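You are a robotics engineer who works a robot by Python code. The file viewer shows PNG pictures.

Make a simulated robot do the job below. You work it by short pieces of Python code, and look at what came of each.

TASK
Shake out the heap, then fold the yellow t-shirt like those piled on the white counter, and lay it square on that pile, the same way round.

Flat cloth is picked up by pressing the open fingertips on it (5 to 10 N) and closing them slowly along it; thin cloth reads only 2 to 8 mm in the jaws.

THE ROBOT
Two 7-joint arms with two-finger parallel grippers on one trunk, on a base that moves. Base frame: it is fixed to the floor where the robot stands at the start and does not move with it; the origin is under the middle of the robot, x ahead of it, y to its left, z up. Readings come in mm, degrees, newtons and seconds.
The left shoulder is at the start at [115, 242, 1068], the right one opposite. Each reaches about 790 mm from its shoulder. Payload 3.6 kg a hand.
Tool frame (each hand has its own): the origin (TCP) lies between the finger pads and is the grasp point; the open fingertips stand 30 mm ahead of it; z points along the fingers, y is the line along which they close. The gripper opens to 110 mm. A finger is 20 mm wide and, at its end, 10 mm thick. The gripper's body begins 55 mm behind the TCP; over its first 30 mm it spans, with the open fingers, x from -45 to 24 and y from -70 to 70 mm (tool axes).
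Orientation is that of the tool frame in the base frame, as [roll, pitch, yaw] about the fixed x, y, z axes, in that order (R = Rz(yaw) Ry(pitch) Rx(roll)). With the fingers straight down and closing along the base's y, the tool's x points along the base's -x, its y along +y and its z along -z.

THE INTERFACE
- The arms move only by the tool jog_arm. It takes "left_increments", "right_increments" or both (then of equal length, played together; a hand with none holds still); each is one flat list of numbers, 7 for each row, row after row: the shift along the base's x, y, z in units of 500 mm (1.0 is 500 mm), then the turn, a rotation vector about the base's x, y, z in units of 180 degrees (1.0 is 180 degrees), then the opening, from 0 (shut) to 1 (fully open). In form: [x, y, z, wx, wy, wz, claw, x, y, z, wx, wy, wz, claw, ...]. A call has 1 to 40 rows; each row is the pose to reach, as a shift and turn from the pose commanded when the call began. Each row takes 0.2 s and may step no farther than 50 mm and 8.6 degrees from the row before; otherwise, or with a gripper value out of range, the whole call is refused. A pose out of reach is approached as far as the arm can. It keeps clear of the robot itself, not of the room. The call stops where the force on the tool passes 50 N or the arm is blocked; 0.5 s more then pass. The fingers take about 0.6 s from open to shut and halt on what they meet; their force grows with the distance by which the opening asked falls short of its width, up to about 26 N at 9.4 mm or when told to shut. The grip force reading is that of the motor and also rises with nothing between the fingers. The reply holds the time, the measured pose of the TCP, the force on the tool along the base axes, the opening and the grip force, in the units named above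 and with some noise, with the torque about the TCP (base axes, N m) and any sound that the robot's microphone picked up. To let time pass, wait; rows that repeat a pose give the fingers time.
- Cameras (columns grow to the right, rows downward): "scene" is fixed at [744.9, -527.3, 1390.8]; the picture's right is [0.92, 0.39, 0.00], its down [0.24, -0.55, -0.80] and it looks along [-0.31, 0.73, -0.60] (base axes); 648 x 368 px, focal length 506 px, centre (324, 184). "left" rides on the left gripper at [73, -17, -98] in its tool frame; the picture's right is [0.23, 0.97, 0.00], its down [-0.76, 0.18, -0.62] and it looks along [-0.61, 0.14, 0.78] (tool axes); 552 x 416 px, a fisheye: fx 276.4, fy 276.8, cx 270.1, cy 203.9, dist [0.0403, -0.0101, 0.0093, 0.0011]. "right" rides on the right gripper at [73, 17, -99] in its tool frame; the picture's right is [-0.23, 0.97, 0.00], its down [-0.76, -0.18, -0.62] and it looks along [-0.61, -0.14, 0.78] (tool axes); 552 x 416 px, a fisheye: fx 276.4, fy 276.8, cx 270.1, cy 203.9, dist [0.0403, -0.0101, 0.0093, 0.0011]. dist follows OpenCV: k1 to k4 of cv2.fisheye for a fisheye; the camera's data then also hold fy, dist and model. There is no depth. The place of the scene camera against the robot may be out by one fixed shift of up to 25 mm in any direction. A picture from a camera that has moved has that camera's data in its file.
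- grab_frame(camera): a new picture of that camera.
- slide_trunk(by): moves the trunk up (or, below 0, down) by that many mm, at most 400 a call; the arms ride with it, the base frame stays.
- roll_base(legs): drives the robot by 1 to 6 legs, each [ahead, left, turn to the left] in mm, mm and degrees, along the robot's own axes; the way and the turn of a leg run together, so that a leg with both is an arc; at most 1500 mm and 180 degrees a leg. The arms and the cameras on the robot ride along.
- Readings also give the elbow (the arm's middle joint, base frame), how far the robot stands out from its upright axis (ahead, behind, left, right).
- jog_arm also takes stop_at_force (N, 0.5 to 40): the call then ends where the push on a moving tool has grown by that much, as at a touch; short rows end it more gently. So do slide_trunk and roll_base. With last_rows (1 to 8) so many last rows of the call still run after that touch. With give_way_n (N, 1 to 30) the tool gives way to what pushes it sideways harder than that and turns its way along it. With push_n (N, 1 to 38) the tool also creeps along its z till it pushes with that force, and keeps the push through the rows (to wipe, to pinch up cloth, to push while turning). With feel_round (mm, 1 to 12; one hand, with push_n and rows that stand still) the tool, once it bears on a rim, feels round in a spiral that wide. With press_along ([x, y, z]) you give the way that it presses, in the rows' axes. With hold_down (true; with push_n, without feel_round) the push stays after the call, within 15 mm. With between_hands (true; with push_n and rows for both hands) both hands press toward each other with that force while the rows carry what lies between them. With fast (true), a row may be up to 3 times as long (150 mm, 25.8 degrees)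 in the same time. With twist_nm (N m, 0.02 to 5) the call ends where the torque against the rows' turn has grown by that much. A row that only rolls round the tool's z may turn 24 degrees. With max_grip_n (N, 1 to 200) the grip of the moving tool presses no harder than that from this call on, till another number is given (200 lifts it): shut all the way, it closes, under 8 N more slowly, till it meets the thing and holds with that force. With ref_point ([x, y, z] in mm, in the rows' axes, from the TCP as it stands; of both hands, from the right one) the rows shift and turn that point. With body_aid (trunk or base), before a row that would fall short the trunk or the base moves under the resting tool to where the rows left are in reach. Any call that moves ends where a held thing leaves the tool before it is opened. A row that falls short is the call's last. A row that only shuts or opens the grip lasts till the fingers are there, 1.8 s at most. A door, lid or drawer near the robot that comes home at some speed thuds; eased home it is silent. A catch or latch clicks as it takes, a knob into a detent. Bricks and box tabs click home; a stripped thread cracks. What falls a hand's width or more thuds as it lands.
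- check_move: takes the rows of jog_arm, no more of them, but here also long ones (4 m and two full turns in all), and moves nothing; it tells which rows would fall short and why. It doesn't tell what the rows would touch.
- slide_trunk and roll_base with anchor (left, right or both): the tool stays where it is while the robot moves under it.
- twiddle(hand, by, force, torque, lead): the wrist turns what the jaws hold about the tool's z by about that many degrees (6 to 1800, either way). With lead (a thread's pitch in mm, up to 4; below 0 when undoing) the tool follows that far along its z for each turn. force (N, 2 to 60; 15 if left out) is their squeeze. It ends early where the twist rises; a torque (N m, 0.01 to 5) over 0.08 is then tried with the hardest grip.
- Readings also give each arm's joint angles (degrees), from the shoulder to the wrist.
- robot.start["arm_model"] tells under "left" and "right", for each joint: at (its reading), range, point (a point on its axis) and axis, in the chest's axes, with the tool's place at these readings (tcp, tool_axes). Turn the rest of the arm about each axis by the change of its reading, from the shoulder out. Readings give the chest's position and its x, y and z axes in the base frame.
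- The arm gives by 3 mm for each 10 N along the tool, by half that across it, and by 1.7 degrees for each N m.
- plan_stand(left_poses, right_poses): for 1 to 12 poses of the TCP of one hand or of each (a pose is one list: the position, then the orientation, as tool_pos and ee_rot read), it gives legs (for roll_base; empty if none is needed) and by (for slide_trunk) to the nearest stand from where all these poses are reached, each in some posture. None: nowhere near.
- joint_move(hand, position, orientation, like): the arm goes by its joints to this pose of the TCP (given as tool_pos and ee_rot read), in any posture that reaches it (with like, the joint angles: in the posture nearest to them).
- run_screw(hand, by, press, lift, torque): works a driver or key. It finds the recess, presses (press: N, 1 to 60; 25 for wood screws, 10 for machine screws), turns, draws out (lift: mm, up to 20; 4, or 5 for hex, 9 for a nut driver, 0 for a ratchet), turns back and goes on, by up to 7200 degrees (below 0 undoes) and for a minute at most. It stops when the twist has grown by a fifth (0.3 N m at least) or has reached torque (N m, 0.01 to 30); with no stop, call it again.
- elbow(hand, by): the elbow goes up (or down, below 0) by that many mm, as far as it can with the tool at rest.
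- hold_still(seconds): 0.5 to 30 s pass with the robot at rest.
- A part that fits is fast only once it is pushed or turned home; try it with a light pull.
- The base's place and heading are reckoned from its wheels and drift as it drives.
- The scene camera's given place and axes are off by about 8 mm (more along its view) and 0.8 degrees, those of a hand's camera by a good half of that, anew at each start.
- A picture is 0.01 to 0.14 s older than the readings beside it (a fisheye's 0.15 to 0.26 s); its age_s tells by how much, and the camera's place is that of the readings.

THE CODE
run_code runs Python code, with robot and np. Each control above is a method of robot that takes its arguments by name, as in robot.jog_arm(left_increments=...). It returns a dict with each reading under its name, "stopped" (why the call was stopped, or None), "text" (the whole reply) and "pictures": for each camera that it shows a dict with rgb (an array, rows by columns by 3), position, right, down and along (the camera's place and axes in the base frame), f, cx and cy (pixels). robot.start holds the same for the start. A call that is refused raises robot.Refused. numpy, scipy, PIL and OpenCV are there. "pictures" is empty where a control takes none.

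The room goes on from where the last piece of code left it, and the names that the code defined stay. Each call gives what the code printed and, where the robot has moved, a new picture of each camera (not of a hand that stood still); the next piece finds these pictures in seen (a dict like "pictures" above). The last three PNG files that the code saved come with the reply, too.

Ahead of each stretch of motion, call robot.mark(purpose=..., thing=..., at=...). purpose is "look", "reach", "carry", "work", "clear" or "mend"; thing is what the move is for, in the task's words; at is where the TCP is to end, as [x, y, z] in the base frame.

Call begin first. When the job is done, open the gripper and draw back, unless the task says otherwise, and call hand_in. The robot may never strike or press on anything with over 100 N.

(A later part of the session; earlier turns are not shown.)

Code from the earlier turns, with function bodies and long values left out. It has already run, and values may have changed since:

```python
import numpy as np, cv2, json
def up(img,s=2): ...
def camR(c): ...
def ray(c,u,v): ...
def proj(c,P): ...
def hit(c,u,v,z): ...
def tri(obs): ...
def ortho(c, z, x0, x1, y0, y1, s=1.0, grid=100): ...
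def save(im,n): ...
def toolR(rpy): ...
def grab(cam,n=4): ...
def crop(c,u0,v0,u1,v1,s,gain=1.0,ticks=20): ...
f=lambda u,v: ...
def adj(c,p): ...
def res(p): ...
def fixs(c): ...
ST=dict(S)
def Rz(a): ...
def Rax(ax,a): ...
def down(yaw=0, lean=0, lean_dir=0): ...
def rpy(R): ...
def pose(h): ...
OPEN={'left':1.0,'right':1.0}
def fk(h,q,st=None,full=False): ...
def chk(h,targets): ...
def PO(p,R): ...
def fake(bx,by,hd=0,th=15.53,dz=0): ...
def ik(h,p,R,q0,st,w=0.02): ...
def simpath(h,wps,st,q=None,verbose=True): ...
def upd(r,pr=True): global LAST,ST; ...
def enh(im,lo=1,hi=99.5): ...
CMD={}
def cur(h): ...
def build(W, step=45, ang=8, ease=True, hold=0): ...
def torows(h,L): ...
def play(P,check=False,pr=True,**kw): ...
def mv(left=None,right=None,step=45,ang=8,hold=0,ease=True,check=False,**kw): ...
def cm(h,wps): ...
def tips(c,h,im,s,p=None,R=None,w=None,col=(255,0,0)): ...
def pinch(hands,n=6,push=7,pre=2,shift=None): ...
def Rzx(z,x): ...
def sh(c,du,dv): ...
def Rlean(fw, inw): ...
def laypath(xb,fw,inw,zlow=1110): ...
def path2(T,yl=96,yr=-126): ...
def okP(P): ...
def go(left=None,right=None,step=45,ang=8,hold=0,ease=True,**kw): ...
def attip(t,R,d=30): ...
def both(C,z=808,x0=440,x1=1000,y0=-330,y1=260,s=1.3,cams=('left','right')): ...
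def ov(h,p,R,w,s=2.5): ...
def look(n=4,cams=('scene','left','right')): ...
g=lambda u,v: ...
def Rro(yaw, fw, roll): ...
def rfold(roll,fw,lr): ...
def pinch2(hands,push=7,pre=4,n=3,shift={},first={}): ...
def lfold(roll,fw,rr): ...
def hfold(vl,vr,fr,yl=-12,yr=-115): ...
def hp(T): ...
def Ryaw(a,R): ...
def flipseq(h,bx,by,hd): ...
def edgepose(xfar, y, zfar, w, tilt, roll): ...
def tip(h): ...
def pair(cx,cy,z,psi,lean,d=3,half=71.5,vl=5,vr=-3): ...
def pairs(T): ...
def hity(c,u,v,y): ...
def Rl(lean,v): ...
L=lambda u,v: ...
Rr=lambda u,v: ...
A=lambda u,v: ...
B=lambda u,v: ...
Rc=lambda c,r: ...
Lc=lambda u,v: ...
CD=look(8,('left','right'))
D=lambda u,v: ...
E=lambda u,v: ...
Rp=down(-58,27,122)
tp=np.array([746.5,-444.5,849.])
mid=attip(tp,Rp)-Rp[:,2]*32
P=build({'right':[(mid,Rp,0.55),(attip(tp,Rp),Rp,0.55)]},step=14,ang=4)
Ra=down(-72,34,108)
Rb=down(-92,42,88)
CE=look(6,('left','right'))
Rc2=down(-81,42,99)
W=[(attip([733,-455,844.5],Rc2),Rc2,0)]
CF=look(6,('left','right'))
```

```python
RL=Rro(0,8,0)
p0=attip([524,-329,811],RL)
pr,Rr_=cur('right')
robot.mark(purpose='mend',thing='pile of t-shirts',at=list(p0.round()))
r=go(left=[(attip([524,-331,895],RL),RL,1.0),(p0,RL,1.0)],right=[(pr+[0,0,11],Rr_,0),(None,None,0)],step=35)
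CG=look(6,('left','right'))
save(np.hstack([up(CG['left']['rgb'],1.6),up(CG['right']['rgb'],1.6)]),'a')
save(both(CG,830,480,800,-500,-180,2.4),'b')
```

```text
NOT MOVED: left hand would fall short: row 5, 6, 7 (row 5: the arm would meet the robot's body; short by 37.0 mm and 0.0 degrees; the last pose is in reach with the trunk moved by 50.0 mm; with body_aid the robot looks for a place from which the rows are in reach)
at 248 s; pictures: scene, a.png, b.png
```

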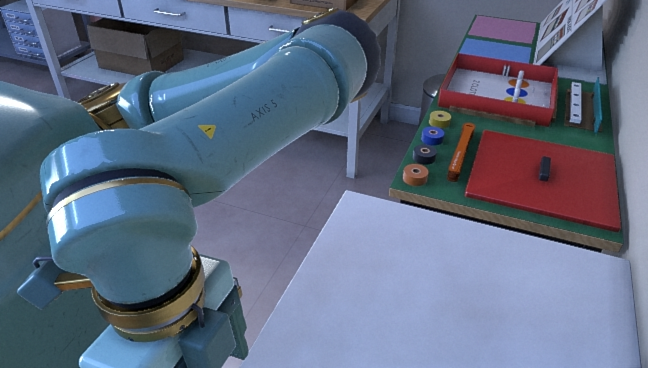

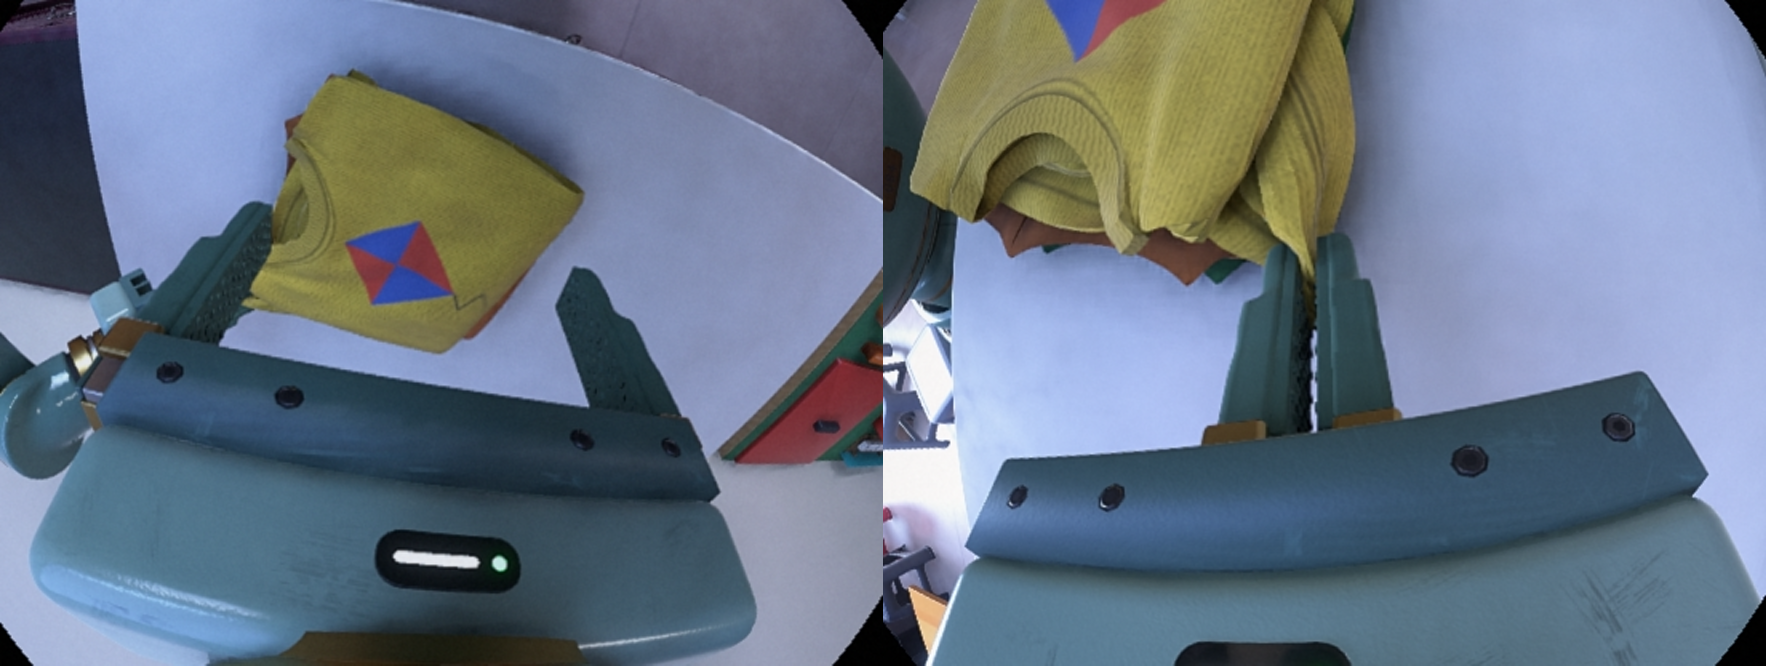

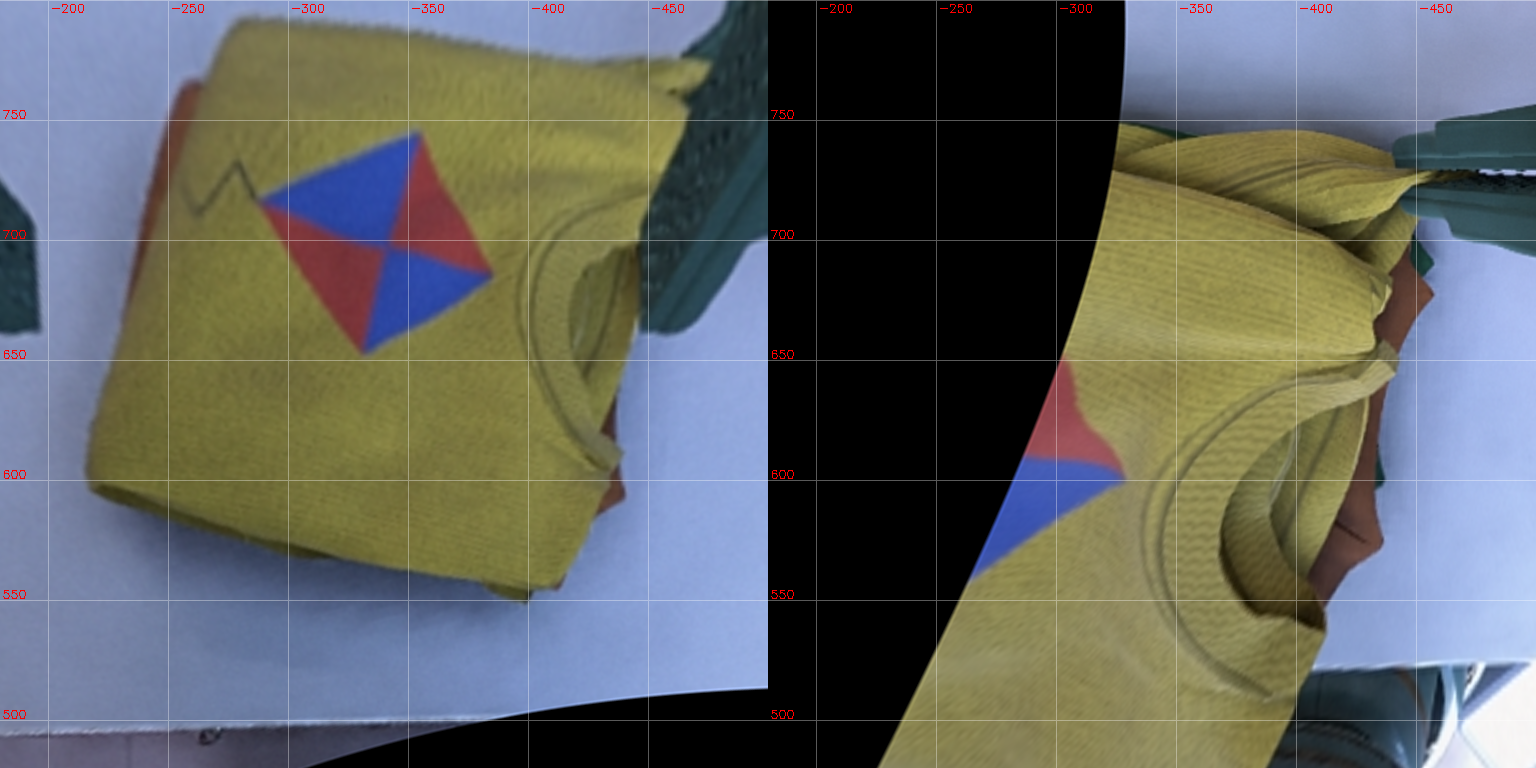

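```python
pr,Rr_=cur('right')
for yaw,fw,x,y in [(0,0,528,-329),(0,-4,530,-329),(-12,0,540,-329),(-12,3,538,-329),(-90,0,528,-390),(-90,5,528,-390),(-180,0,526,-329),(-180,5,526,-329)]:
    RL=Rro(yaw,fw,0)
    P=build({'left':[(attip([x,y,895],RL),RL,1.0),(attip([x,y,811],RL),RL,1.0),(attip([572,y,811],RL),RL,1.0)],'right':[(pr+[0,0,11],Rr_,0),(None,None,0),(None,None,0)]},35,8)
    print(yaw,fw,x,okP(P)[1][:140])
```

```text
0 0 528 every row is in reach
0 -4 530 every row is in reach
-12 0 540 every row is in reach
-12 3 538 every row is in reach
-90 0 528 every row is in reach
-90 5 528 every row is in reach
-180 0 526 every row is in reach
-180 5 526 every row is in reach
at 248 s; pictures: scene
```

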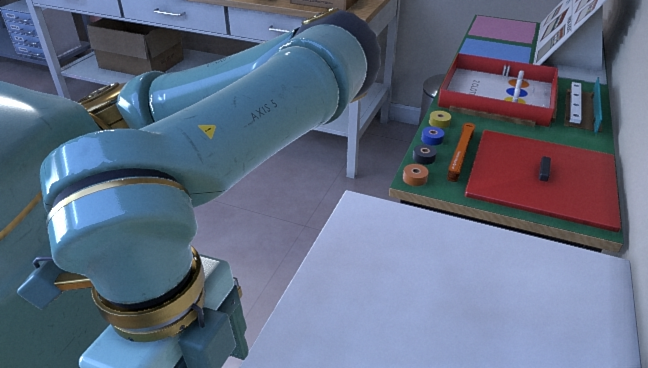

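```python
RL=Rro(0,1,0)
p0=attip([530,-329,811],RL)
robot.mark(purpose='mend',thing='pile of t-shirts',at=list(p0.round()))
r=go(left=[(attip([530,-331,895],RL),RL,1.0),(p0,RL,1.0)],right=[(pr+[0,0,11],Rr_,0),(None,None,0)],step=35)
CG=look(6,('left','right'))
save(np.hstack([up(CG['left']['rgb'],1.6),up(CG['right']['rgb'],1.6)]),'a')
save(both(CG,820,480,800,-500,-180,2.4),'b')
```

```text
t 249.5 stopped: None
  left [529.1, -328.6, 840.2] [179.9, 1.2, -179.8] F [-0.3, 0.2, 0.1] w 110.0 0.1 q [104.0, 13.0, -97.0, 124.0, 116.0, -103.0, 143.0] elb [597.0, -50.0, 1059.0]
  right [736.3, -475.1, 878.5] [-179.9, -42.1, 99.0] F [0.1, -0.6, 0.1] w 4.4 26.0 q [83.0, 44.0, -66.0, 90.0, -96.0, 89.0, -85.0] elb [525.0, -773.0, 988.0]
   left joints allow a turn about the tool's z of: [340.0, -40.0] | right joints allow a turn about the tool's z of: [260.0, -80.0] | robot x, y, heading: [177.3, -335.9, 0.8] | chest position: [271.5, -336.9, 1074.1]
at 251 s; pictures: scene, right, left, a.png, b.png
```

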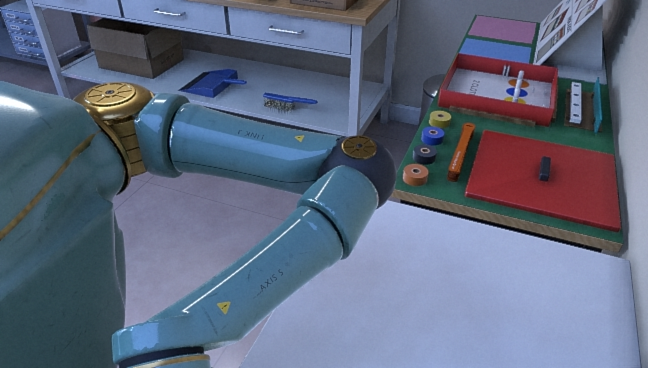

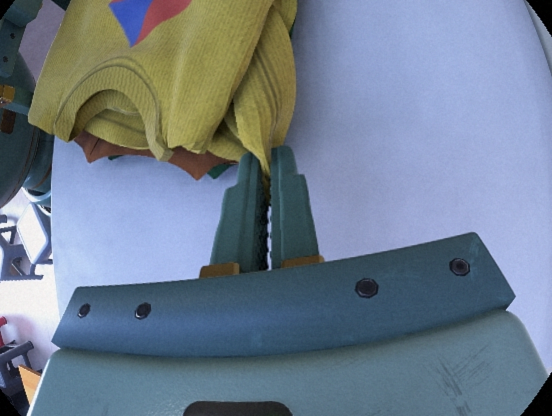

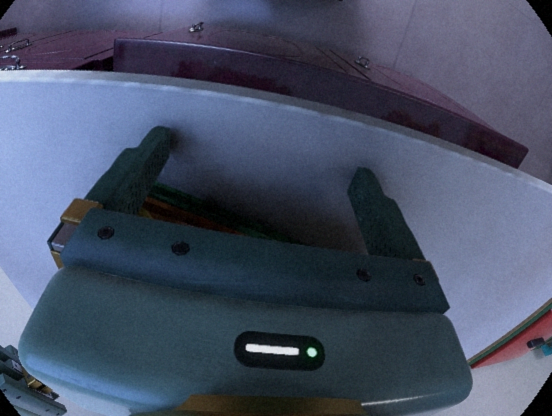

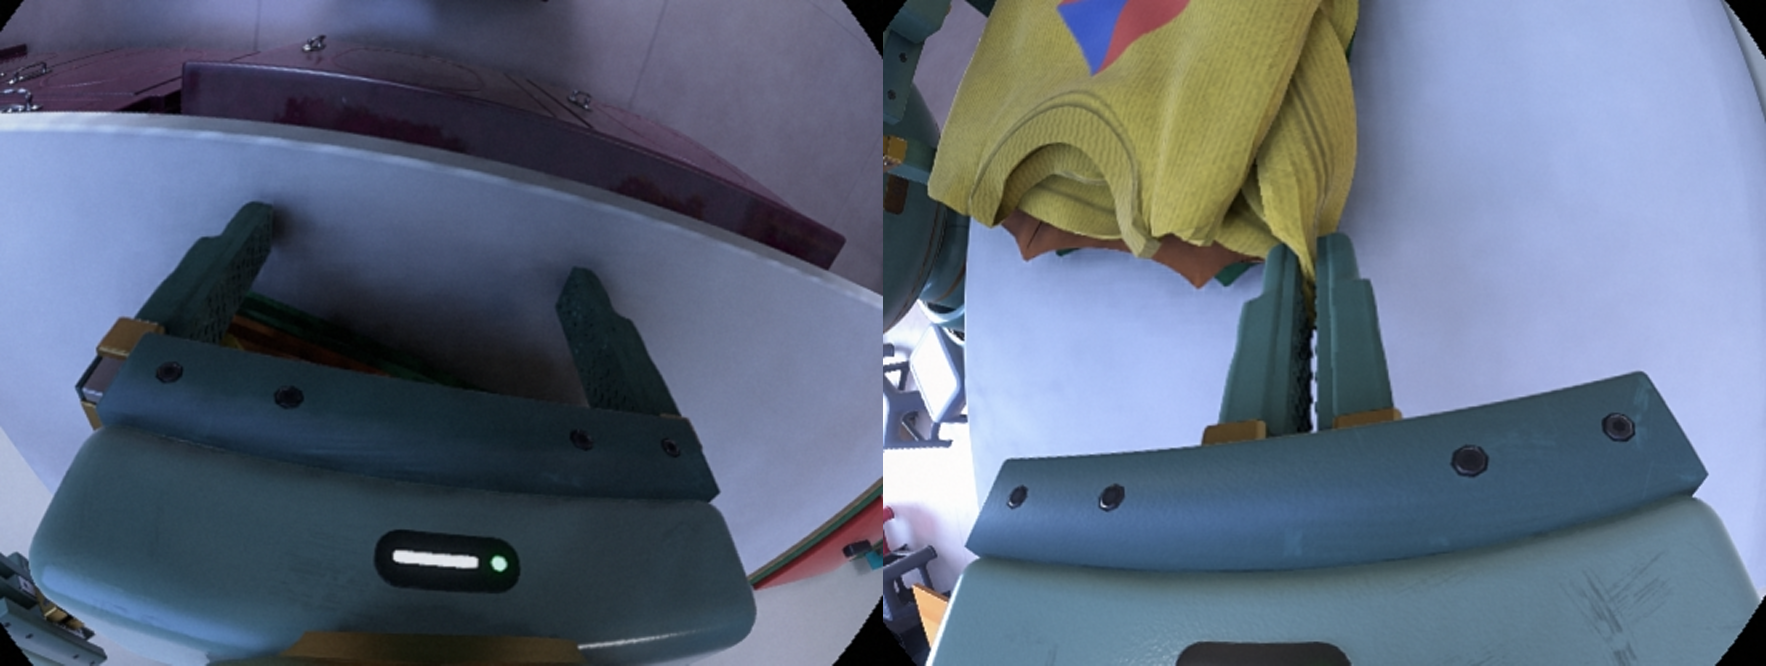

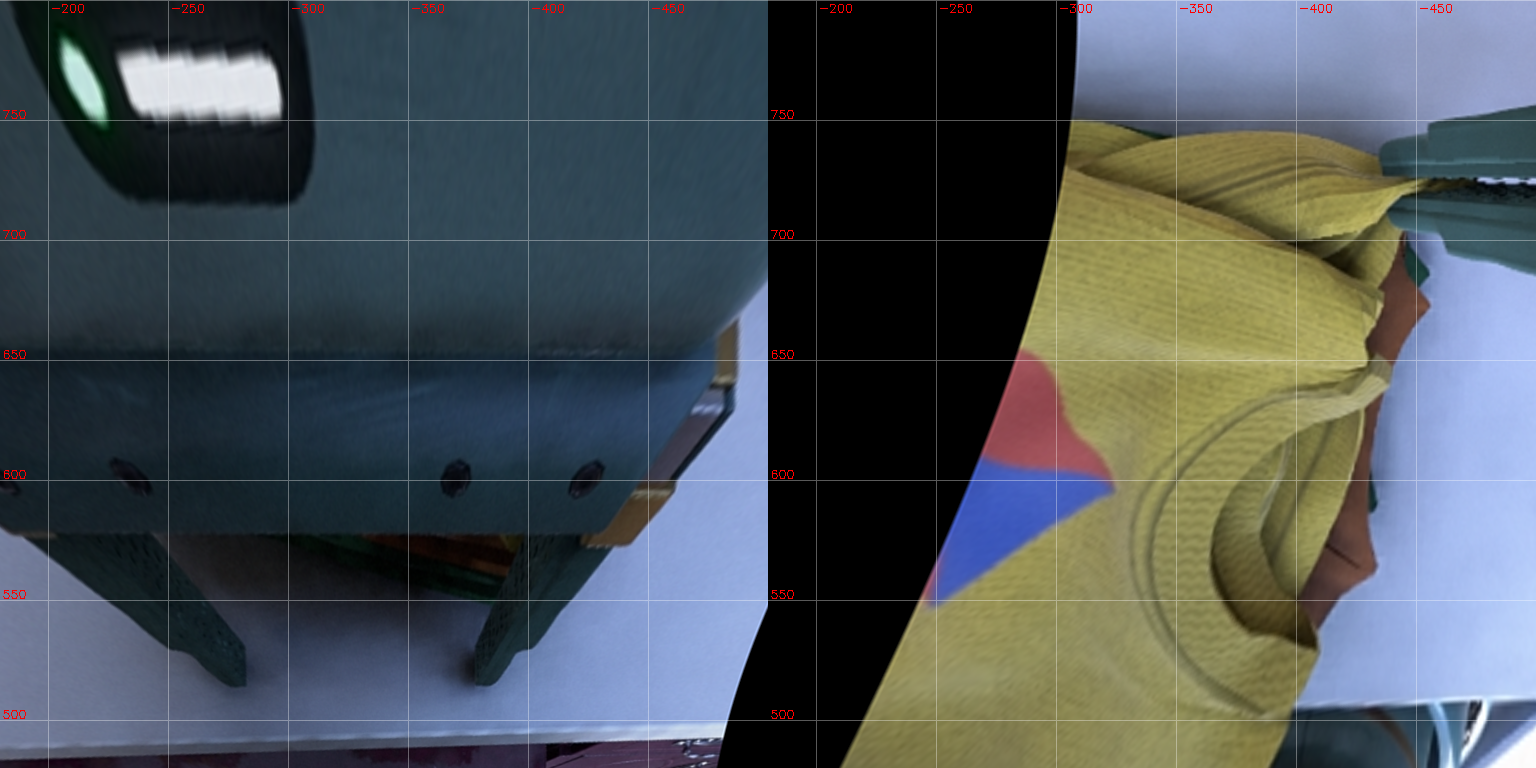

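```python
p1=attip([574,-334,811.5],RL)
robot.mark(purpose='mend',thing='pile of t-shirts',at=list(p1.round()))
r=go(left=[(p1,RL,1.0)],step=6)
CG=look(6,('left','right'))
save(np.hstack([up(CG['left']['rgb'],1.6),up(CG['right']['rgb'],1.6)]),'a')
save(both(CG,825,480,800,-500,-180,2.4),'b')
```

```text
t 253.2 stopped: None
  left [573.4, -333.6, 841.2] [180.0, 1.1, -180.0] F [-1.1, 0.7, 1.0] w 110.0 0.0 q [104.0, 13.0, -95.0, 115.0, 117.0, -104.0, 134.0] elb [596.0, -46.0, 1057.0]
  right [736.3, -475.0, 878.4] [-179.9, -42.1, 99.0] F [0.4, -0.6, 0.2] w 4.4 26.2 q [83.0, 44.0, -66.0, 90.0, -96.0, 89.0, -85.0] elb [525.0, -773.0, 988.0]
   left joints allow a turn about the tool's z of: [330.0, -100.0] | robot x, y, heading: [177.3, -335.9, 0.8] | chest position: [271.5, -336.8, 1074.1]
at 254 s; pictures: scene, left, a.png, b.png
```

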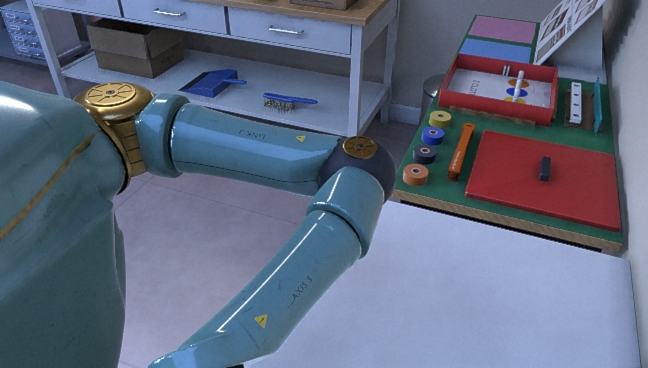

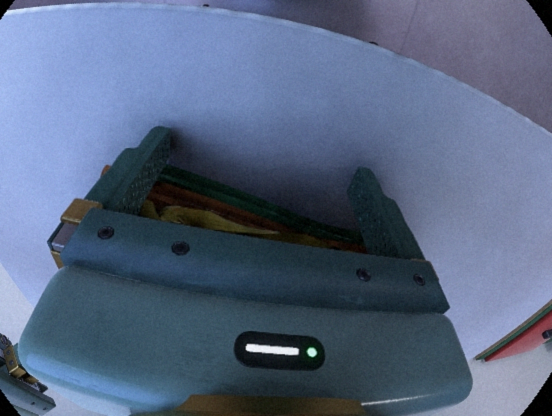

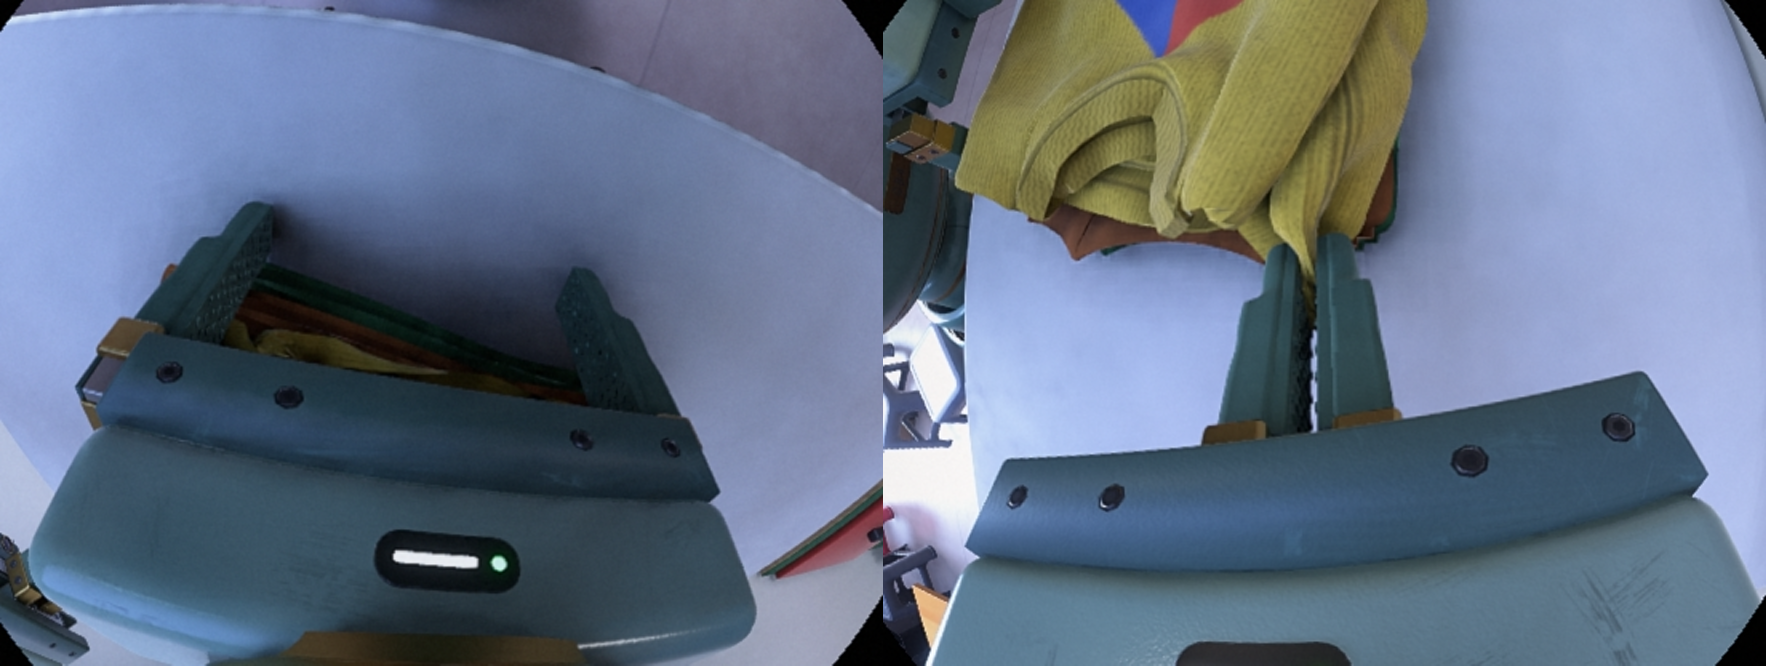

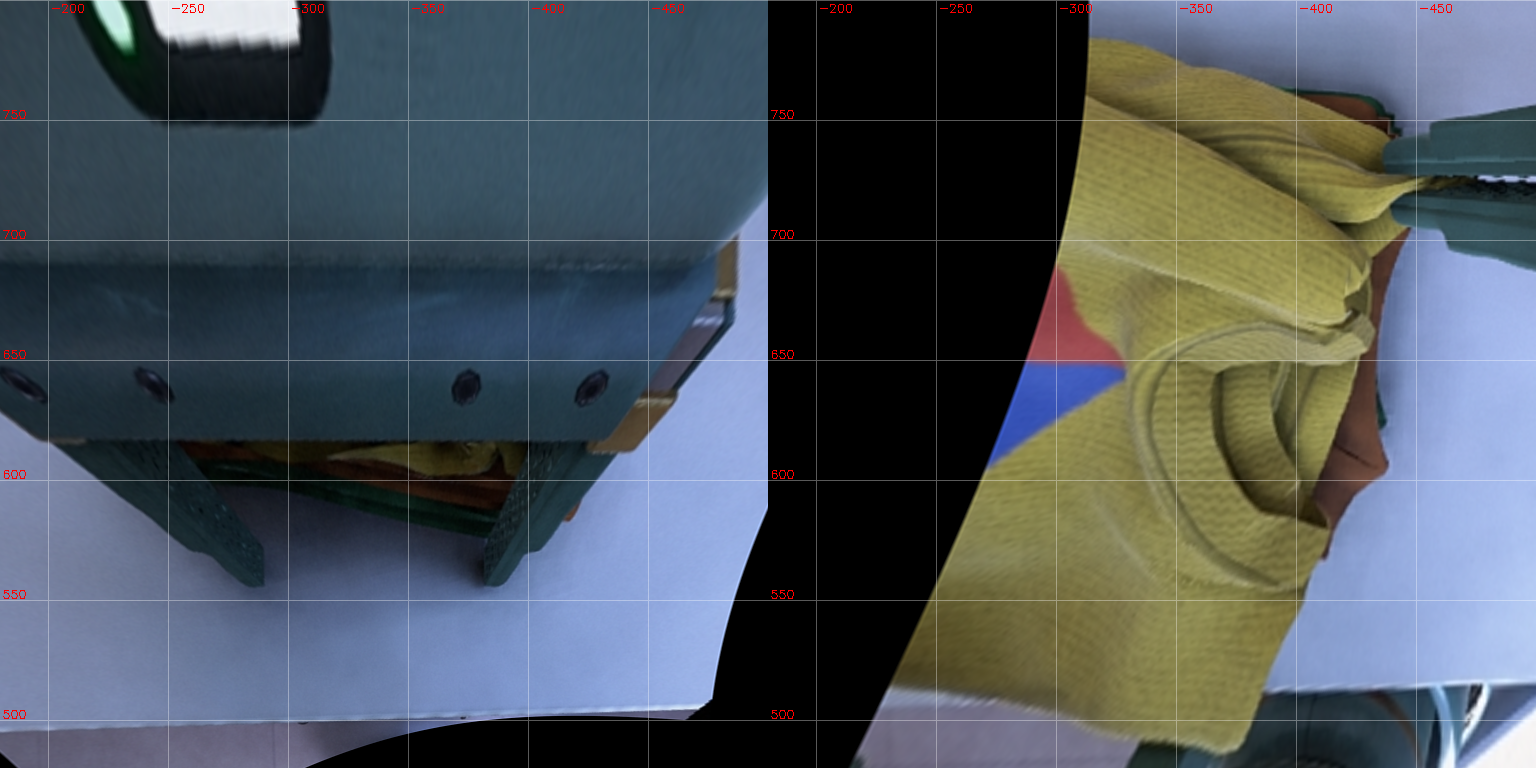

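```python
pr,Rr_=cur('right'); pl,Rl_=cur('left')
robot.mark(purpose='clear',thing='yellow t-shirt',at=[745,-480,990])
P0={'right':[(pr+[2,0,0],Rr_,0.2),(pr+[3,0,0],Rr_,0.2),(pr+[3,0,0]-Rr_[:,2]*4,Rr_,0.2)],'left':[(pl+[-5,0,0],Rl_,1),(pl+[-12,0,0.5],Rl_,1),(pl+[-20,0,2],Rl_,1)]}
Rv=down(-85,15,95)
sv=(dict(CMD),dict(OPEN))
r=play(P0,pr=False)
r=go(right=[(pr+[3,0,0]-Rr_[:,2]*35+[0,-8,0],Rr_,0.2),([735,-490,985],Rv,0.6)],left=[(pl+[-25,0,45],Rl_,1.0),([575,-335,1035],Rro(0,5,0),1.0)],step=30)
CH=look(8,('left','right'))
save(np.hstack([up(CH['left']['rgb'],1.6),up(CH['right']['rgb'],1.6)]),'a')
save(both(CH,860,520,840,-500,-180,2.4),'b')
```

```text
t 256.7 stopped: None
  left [574.8, -335.5, 1035.2] [-179.9, 4.8, 179.7] F [-0.3, 0.2, -0.2] w 110.0 0.0 q [130.0, 14.0, -85.0, 110.0, 149.0, -113.0, 133.0] elb [566.0, -46.0, 1202.0]
  right [734.6, -490.6, 985.1] [179.9, -15.0, 94.9] F [-0.1, 0.0, 0.1] w 65.6 0.1 q [110.0, 39.0, -78.0, 92.0, -113.0, 113.0, -76.0] elb [554.0, -751.0, 1096.0]
   left joints allow a turn about the tool's z of: [340.0, -80.0] | right joints allow a turn about the tool's z of: [270.0, -100.0] | robot x, y, heading: [177.2, -335.9, 0.8] | chest position: [271.5, -337.0, 1074.1]
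at 257 s; pictures: scene, right, left, a.png, b.png
```

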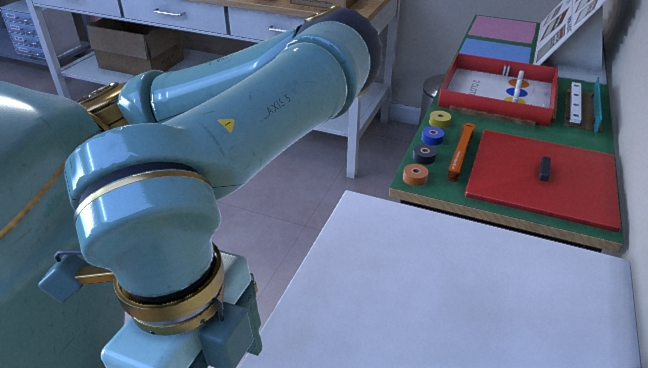

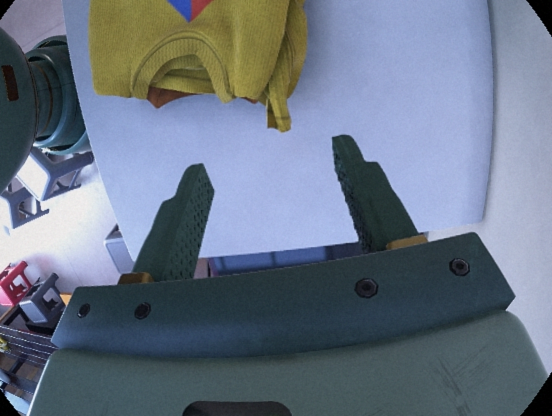

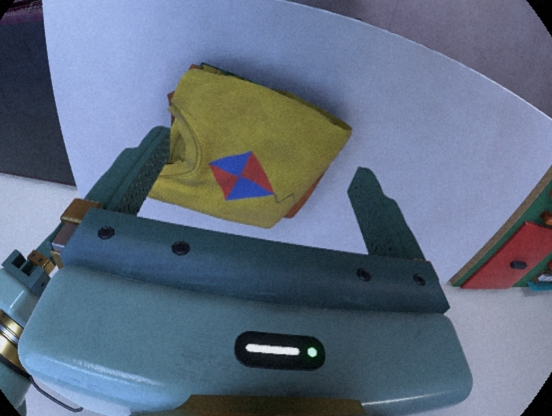

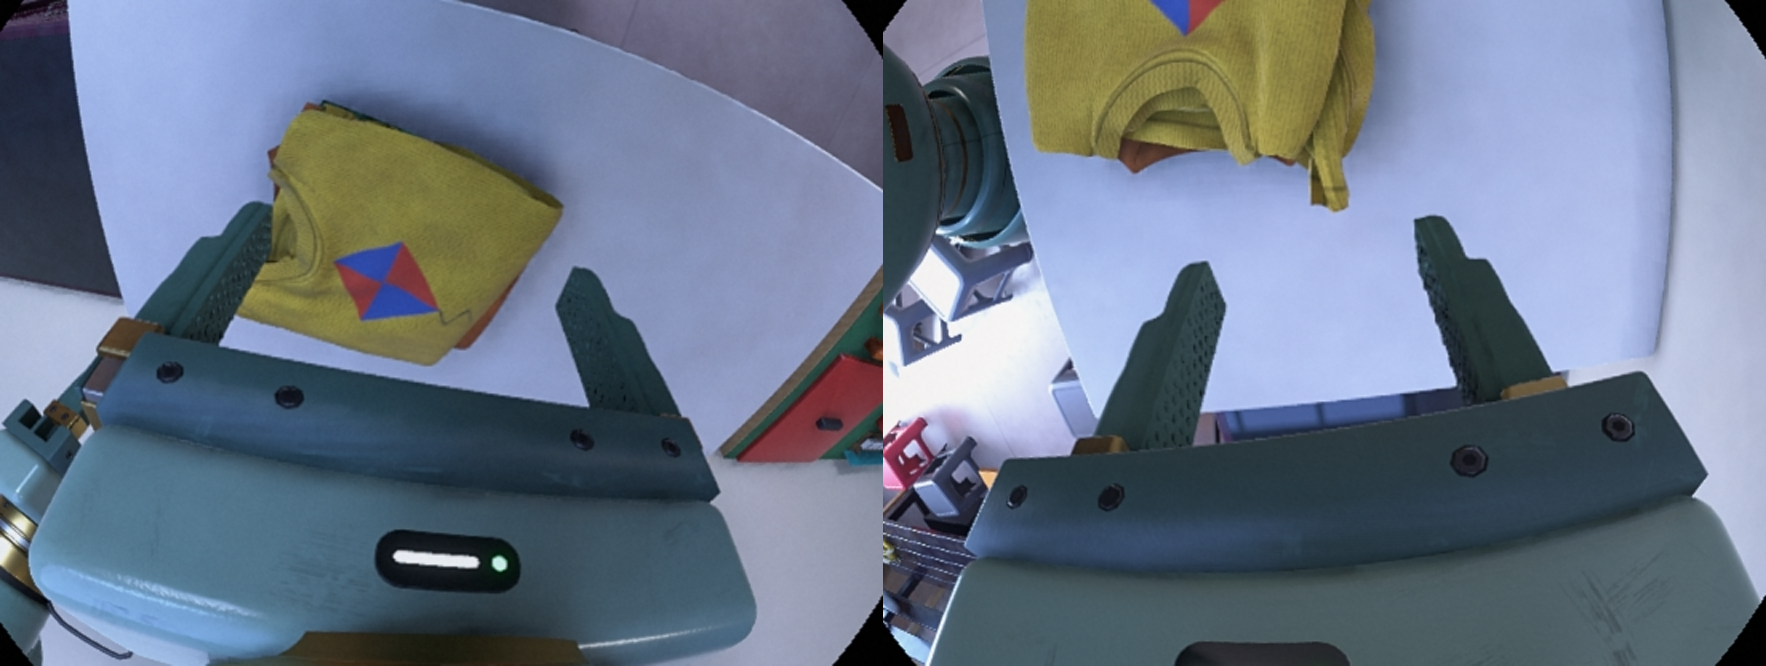

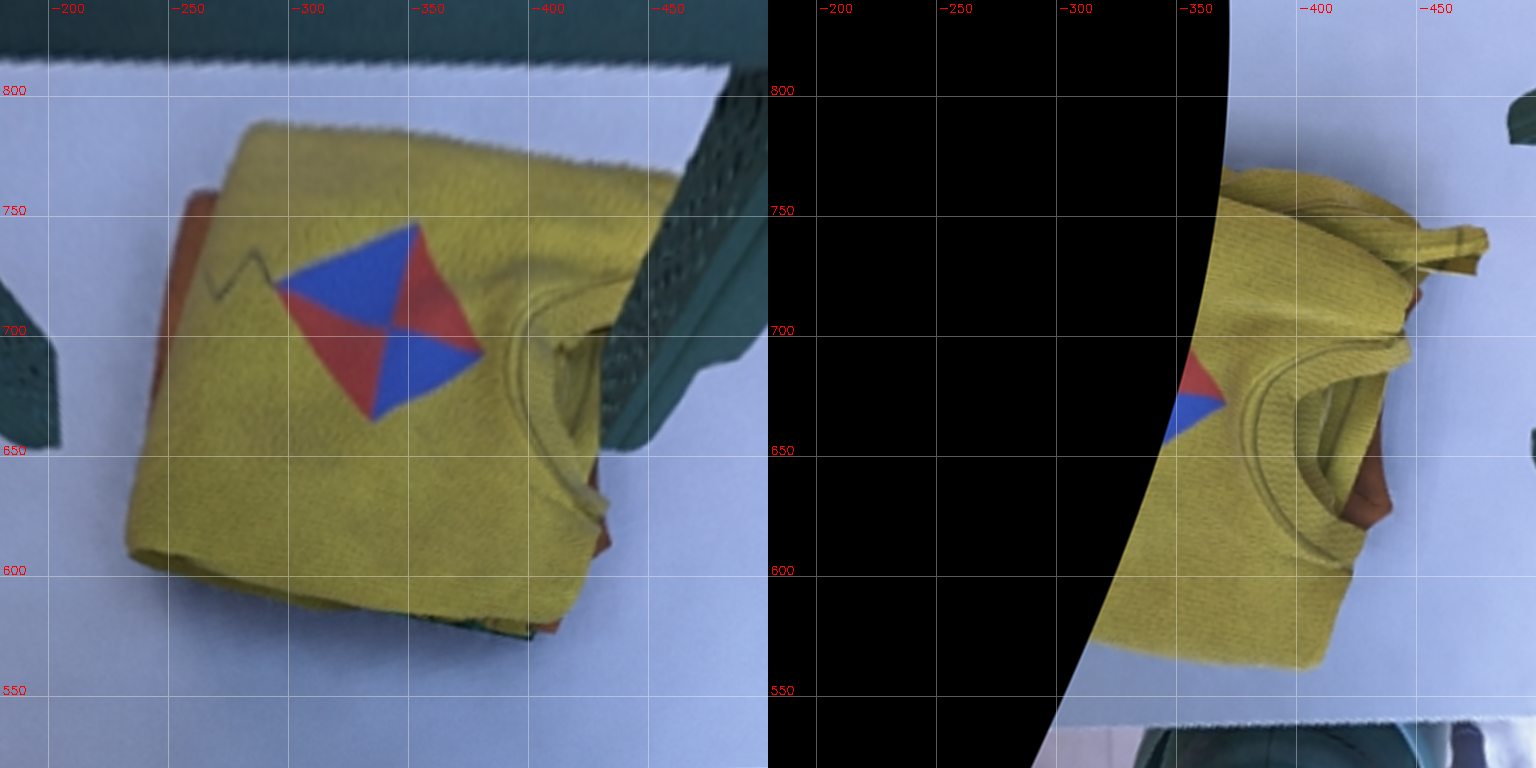

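```python
Rt=down(-88,38,92)
tp=np.array([737,-464,856.])
pre=attip(tp,Rt)-Rt[:,2]*42
robot.mark(purpose='reach',thing='yellow t-shirt',at=list(attip(tp,Rt).round()))
r=go(right=[(pre,Rt,0.36)],step=30)
CI=look(8,('right',))
save(crop(CI['right'],190,40,330,180,7,1.5),'a')
save(crop(CH['right'],220,50,330,150,9,1.5),'b')
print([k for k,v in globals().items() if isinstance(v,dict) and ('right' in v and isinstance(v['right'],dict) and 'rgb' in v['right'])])
```

```text
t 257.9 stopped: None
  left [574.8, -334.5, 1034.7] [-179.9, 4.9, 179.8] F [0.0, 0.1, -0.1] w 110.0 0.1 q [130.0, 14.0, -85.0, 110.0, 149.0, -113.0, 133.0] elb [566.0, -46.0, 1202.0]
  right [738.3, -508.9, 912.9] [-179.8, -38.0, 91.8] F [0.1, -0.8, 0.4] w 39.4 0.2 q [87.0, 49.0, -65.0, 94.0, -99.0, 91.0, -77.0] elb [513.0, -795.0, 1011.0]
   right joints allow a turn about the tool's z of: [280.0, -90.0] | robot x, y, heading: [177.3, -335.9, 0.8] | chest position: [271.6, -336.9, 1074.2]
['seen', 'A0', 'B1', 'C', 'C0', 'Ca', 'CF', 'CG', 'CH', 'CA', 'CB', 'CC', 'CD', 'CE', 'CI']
at 258 s; pictures: scene, right, a.png, b.png
```

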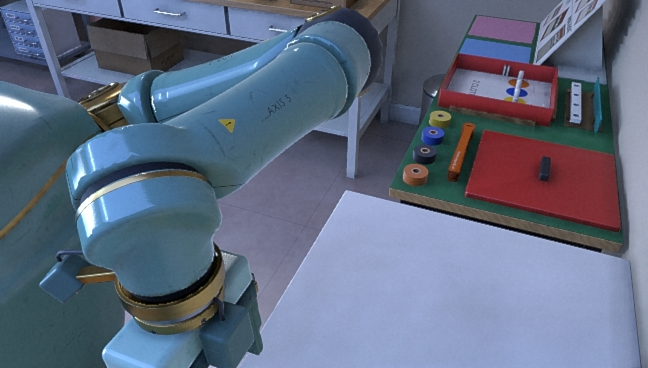

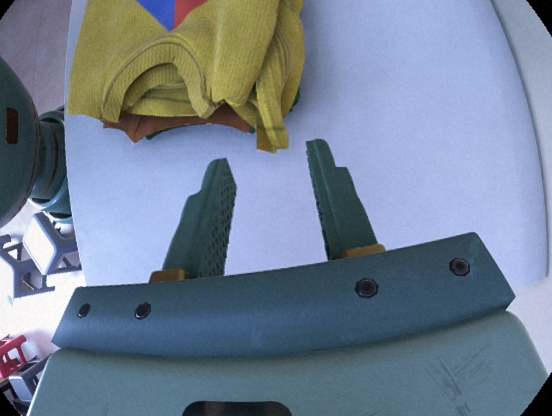

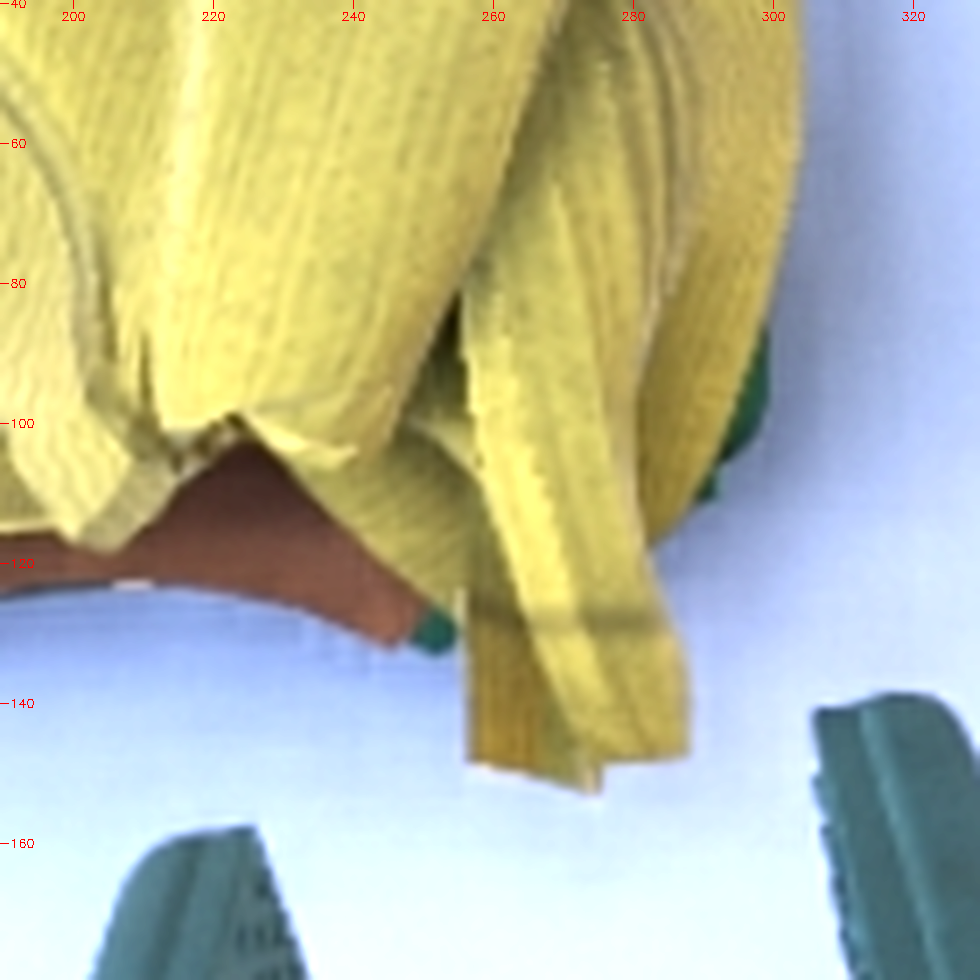

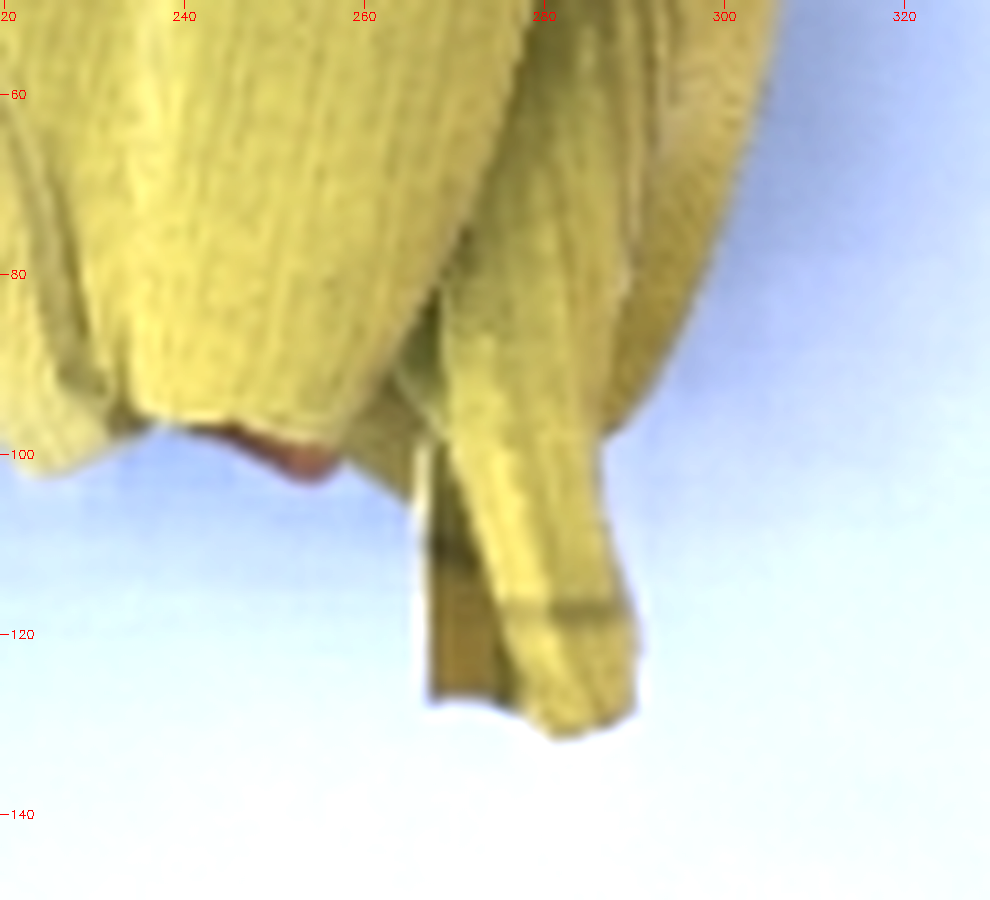

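```python
A=lambda u,v:(CI['right'],190+u/7-.5,40+v/7-.5)
B=lambda u,v:(CH['right'],220+u/9-.5,50+v/9-.5)
for n,a,b in [('left corner',(470,760),(430,700)),('right corner',(690,755),(637,710)),('stitch top',(570,625),(535,612)),('stitch left',(468,610),(428,545)),('orange tip',(395,648),(312,485)),('HPS',(100,552),(45,478)),('shoulder',(355,460),(325,440)),('seam',(180,455),(118,410))]:
    print(n,tri([A(*a),B(*b)]))
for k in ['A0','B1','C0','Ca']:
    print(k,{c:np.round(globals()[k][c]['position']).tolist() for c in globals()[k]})
```

```text
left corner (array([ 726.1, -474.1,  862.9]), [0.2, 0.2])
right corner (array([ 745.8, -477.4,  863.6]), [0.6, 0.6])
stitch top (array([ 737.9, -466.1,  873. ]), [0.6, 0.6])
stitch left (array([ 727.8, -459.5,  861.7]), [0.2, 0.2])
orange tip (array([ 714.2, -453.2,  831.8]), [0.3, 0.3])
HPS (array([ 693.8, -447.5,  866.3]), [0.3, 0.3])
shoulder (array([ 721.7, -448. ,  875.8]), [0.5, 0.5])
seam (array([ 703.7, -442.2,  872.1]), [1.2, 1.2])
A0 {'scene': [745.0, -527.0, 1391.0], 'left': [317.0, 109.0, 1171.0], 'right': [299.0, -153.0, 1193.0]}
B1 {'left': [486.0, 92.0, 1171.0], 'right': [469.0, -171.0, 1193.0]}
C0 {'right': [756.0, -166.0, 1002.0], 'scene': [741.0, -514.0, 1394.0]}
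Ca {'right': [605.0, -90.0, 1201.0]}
at 258 s; pictures: none, as the robot has not moved
```

```python
Rt=down(-88,40,92); Ru=down(-110,43,70)
tp=np.array([736,-460,855.])
robot.mark(purpose='reach',thing='yellow t-shirt',at=list(attip(tp,Rt).round()))
P=build({'right':[(attip(tp,Rt),Rt,0.36)]},step=14,ang=4)
P['right']+=[(attip(tp,Rt),Rt,o) for o in(0.2,0.05,0.0,0.0)]
print(okP(P)); r=play(P)
if ST['right_grip_width']>1.5:
    robot.mark(purpose='work',thing='yellow t-shirt',at=list(attip([731,-442,855],Ru).round()))
    r=go(right=[(attip([731,-442,855],Ru),Ru,0)],step=6,ang=5)
CJ=look(6,('left','right'))
save(np.hstack([up(CJ['left']['rgb'],1.6),up(CJ['right']['rgb'],1.6)]),'a')
save(np.hstack([ortho(CH['left'],860,520,840,-500,-180,2.4,50),ortho(CJ['left'],860,520,840,-500,-180,2.4,50)]),'b')
```

```text
(True, 'every row is in reach')
t 265.4 stopped: None
  left [574.8, -334.5, 1034.6] [-179.9, 4.9, 179.8] F [-0.2, 0.2, 0.1] w 110.0 0.0 q [130.0, 14.0, -85.0, 110.0, 149.0, -113.0, 133.0] elb [566.0, -46.0, 1202.0]
  right [736.7, -479.5, 878.0] [-179.7, -40.1, 91.7] F [0.3, -0.8, 0.5] w 4.2 21.4 q [82.0, 46.0, -65.0, 95.0, -100.0, 85.0, -75.0] elb [517.0, -782.0, 988.0]
   right joints allow a turn about the tool's z of: [250.0, -90.0] | robot x, y, heading: [177.3, -335.9, 0.8] | chest position: [271.6, -336.9, 1074.2]
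t 267.3 stopped: None
  left [574.7, -334.4, 1034.6] [-179.9, 4.9, 179.8] F [-0.1, 0.2, -0.1] w 110.0 0.0 q [130.0, 14.0, -85.0, 110.0, 149.0, -113.0, 133.0] elb [566.0, -46.0, 1202.0]
  right [723.5, -461.7, 877.9] [180.0, -42.8, 70.1] F [0.1, -1.0, 0.5] w 4.2 21.6 q [75.0, 50.0, -61.0, 111.0, -114.0, 70.0, -36.0] elb [493.0, -800.0, 972.0]
   right joints allow a turn about the tool's z of: [240.0, -140.0] | robot x, y, heading: [177.3, -335.9, 0.8] | chest position: [271.5, -336.8, 1074.2]
at 268 s; pictures: scene, right, a.png, b.png
```

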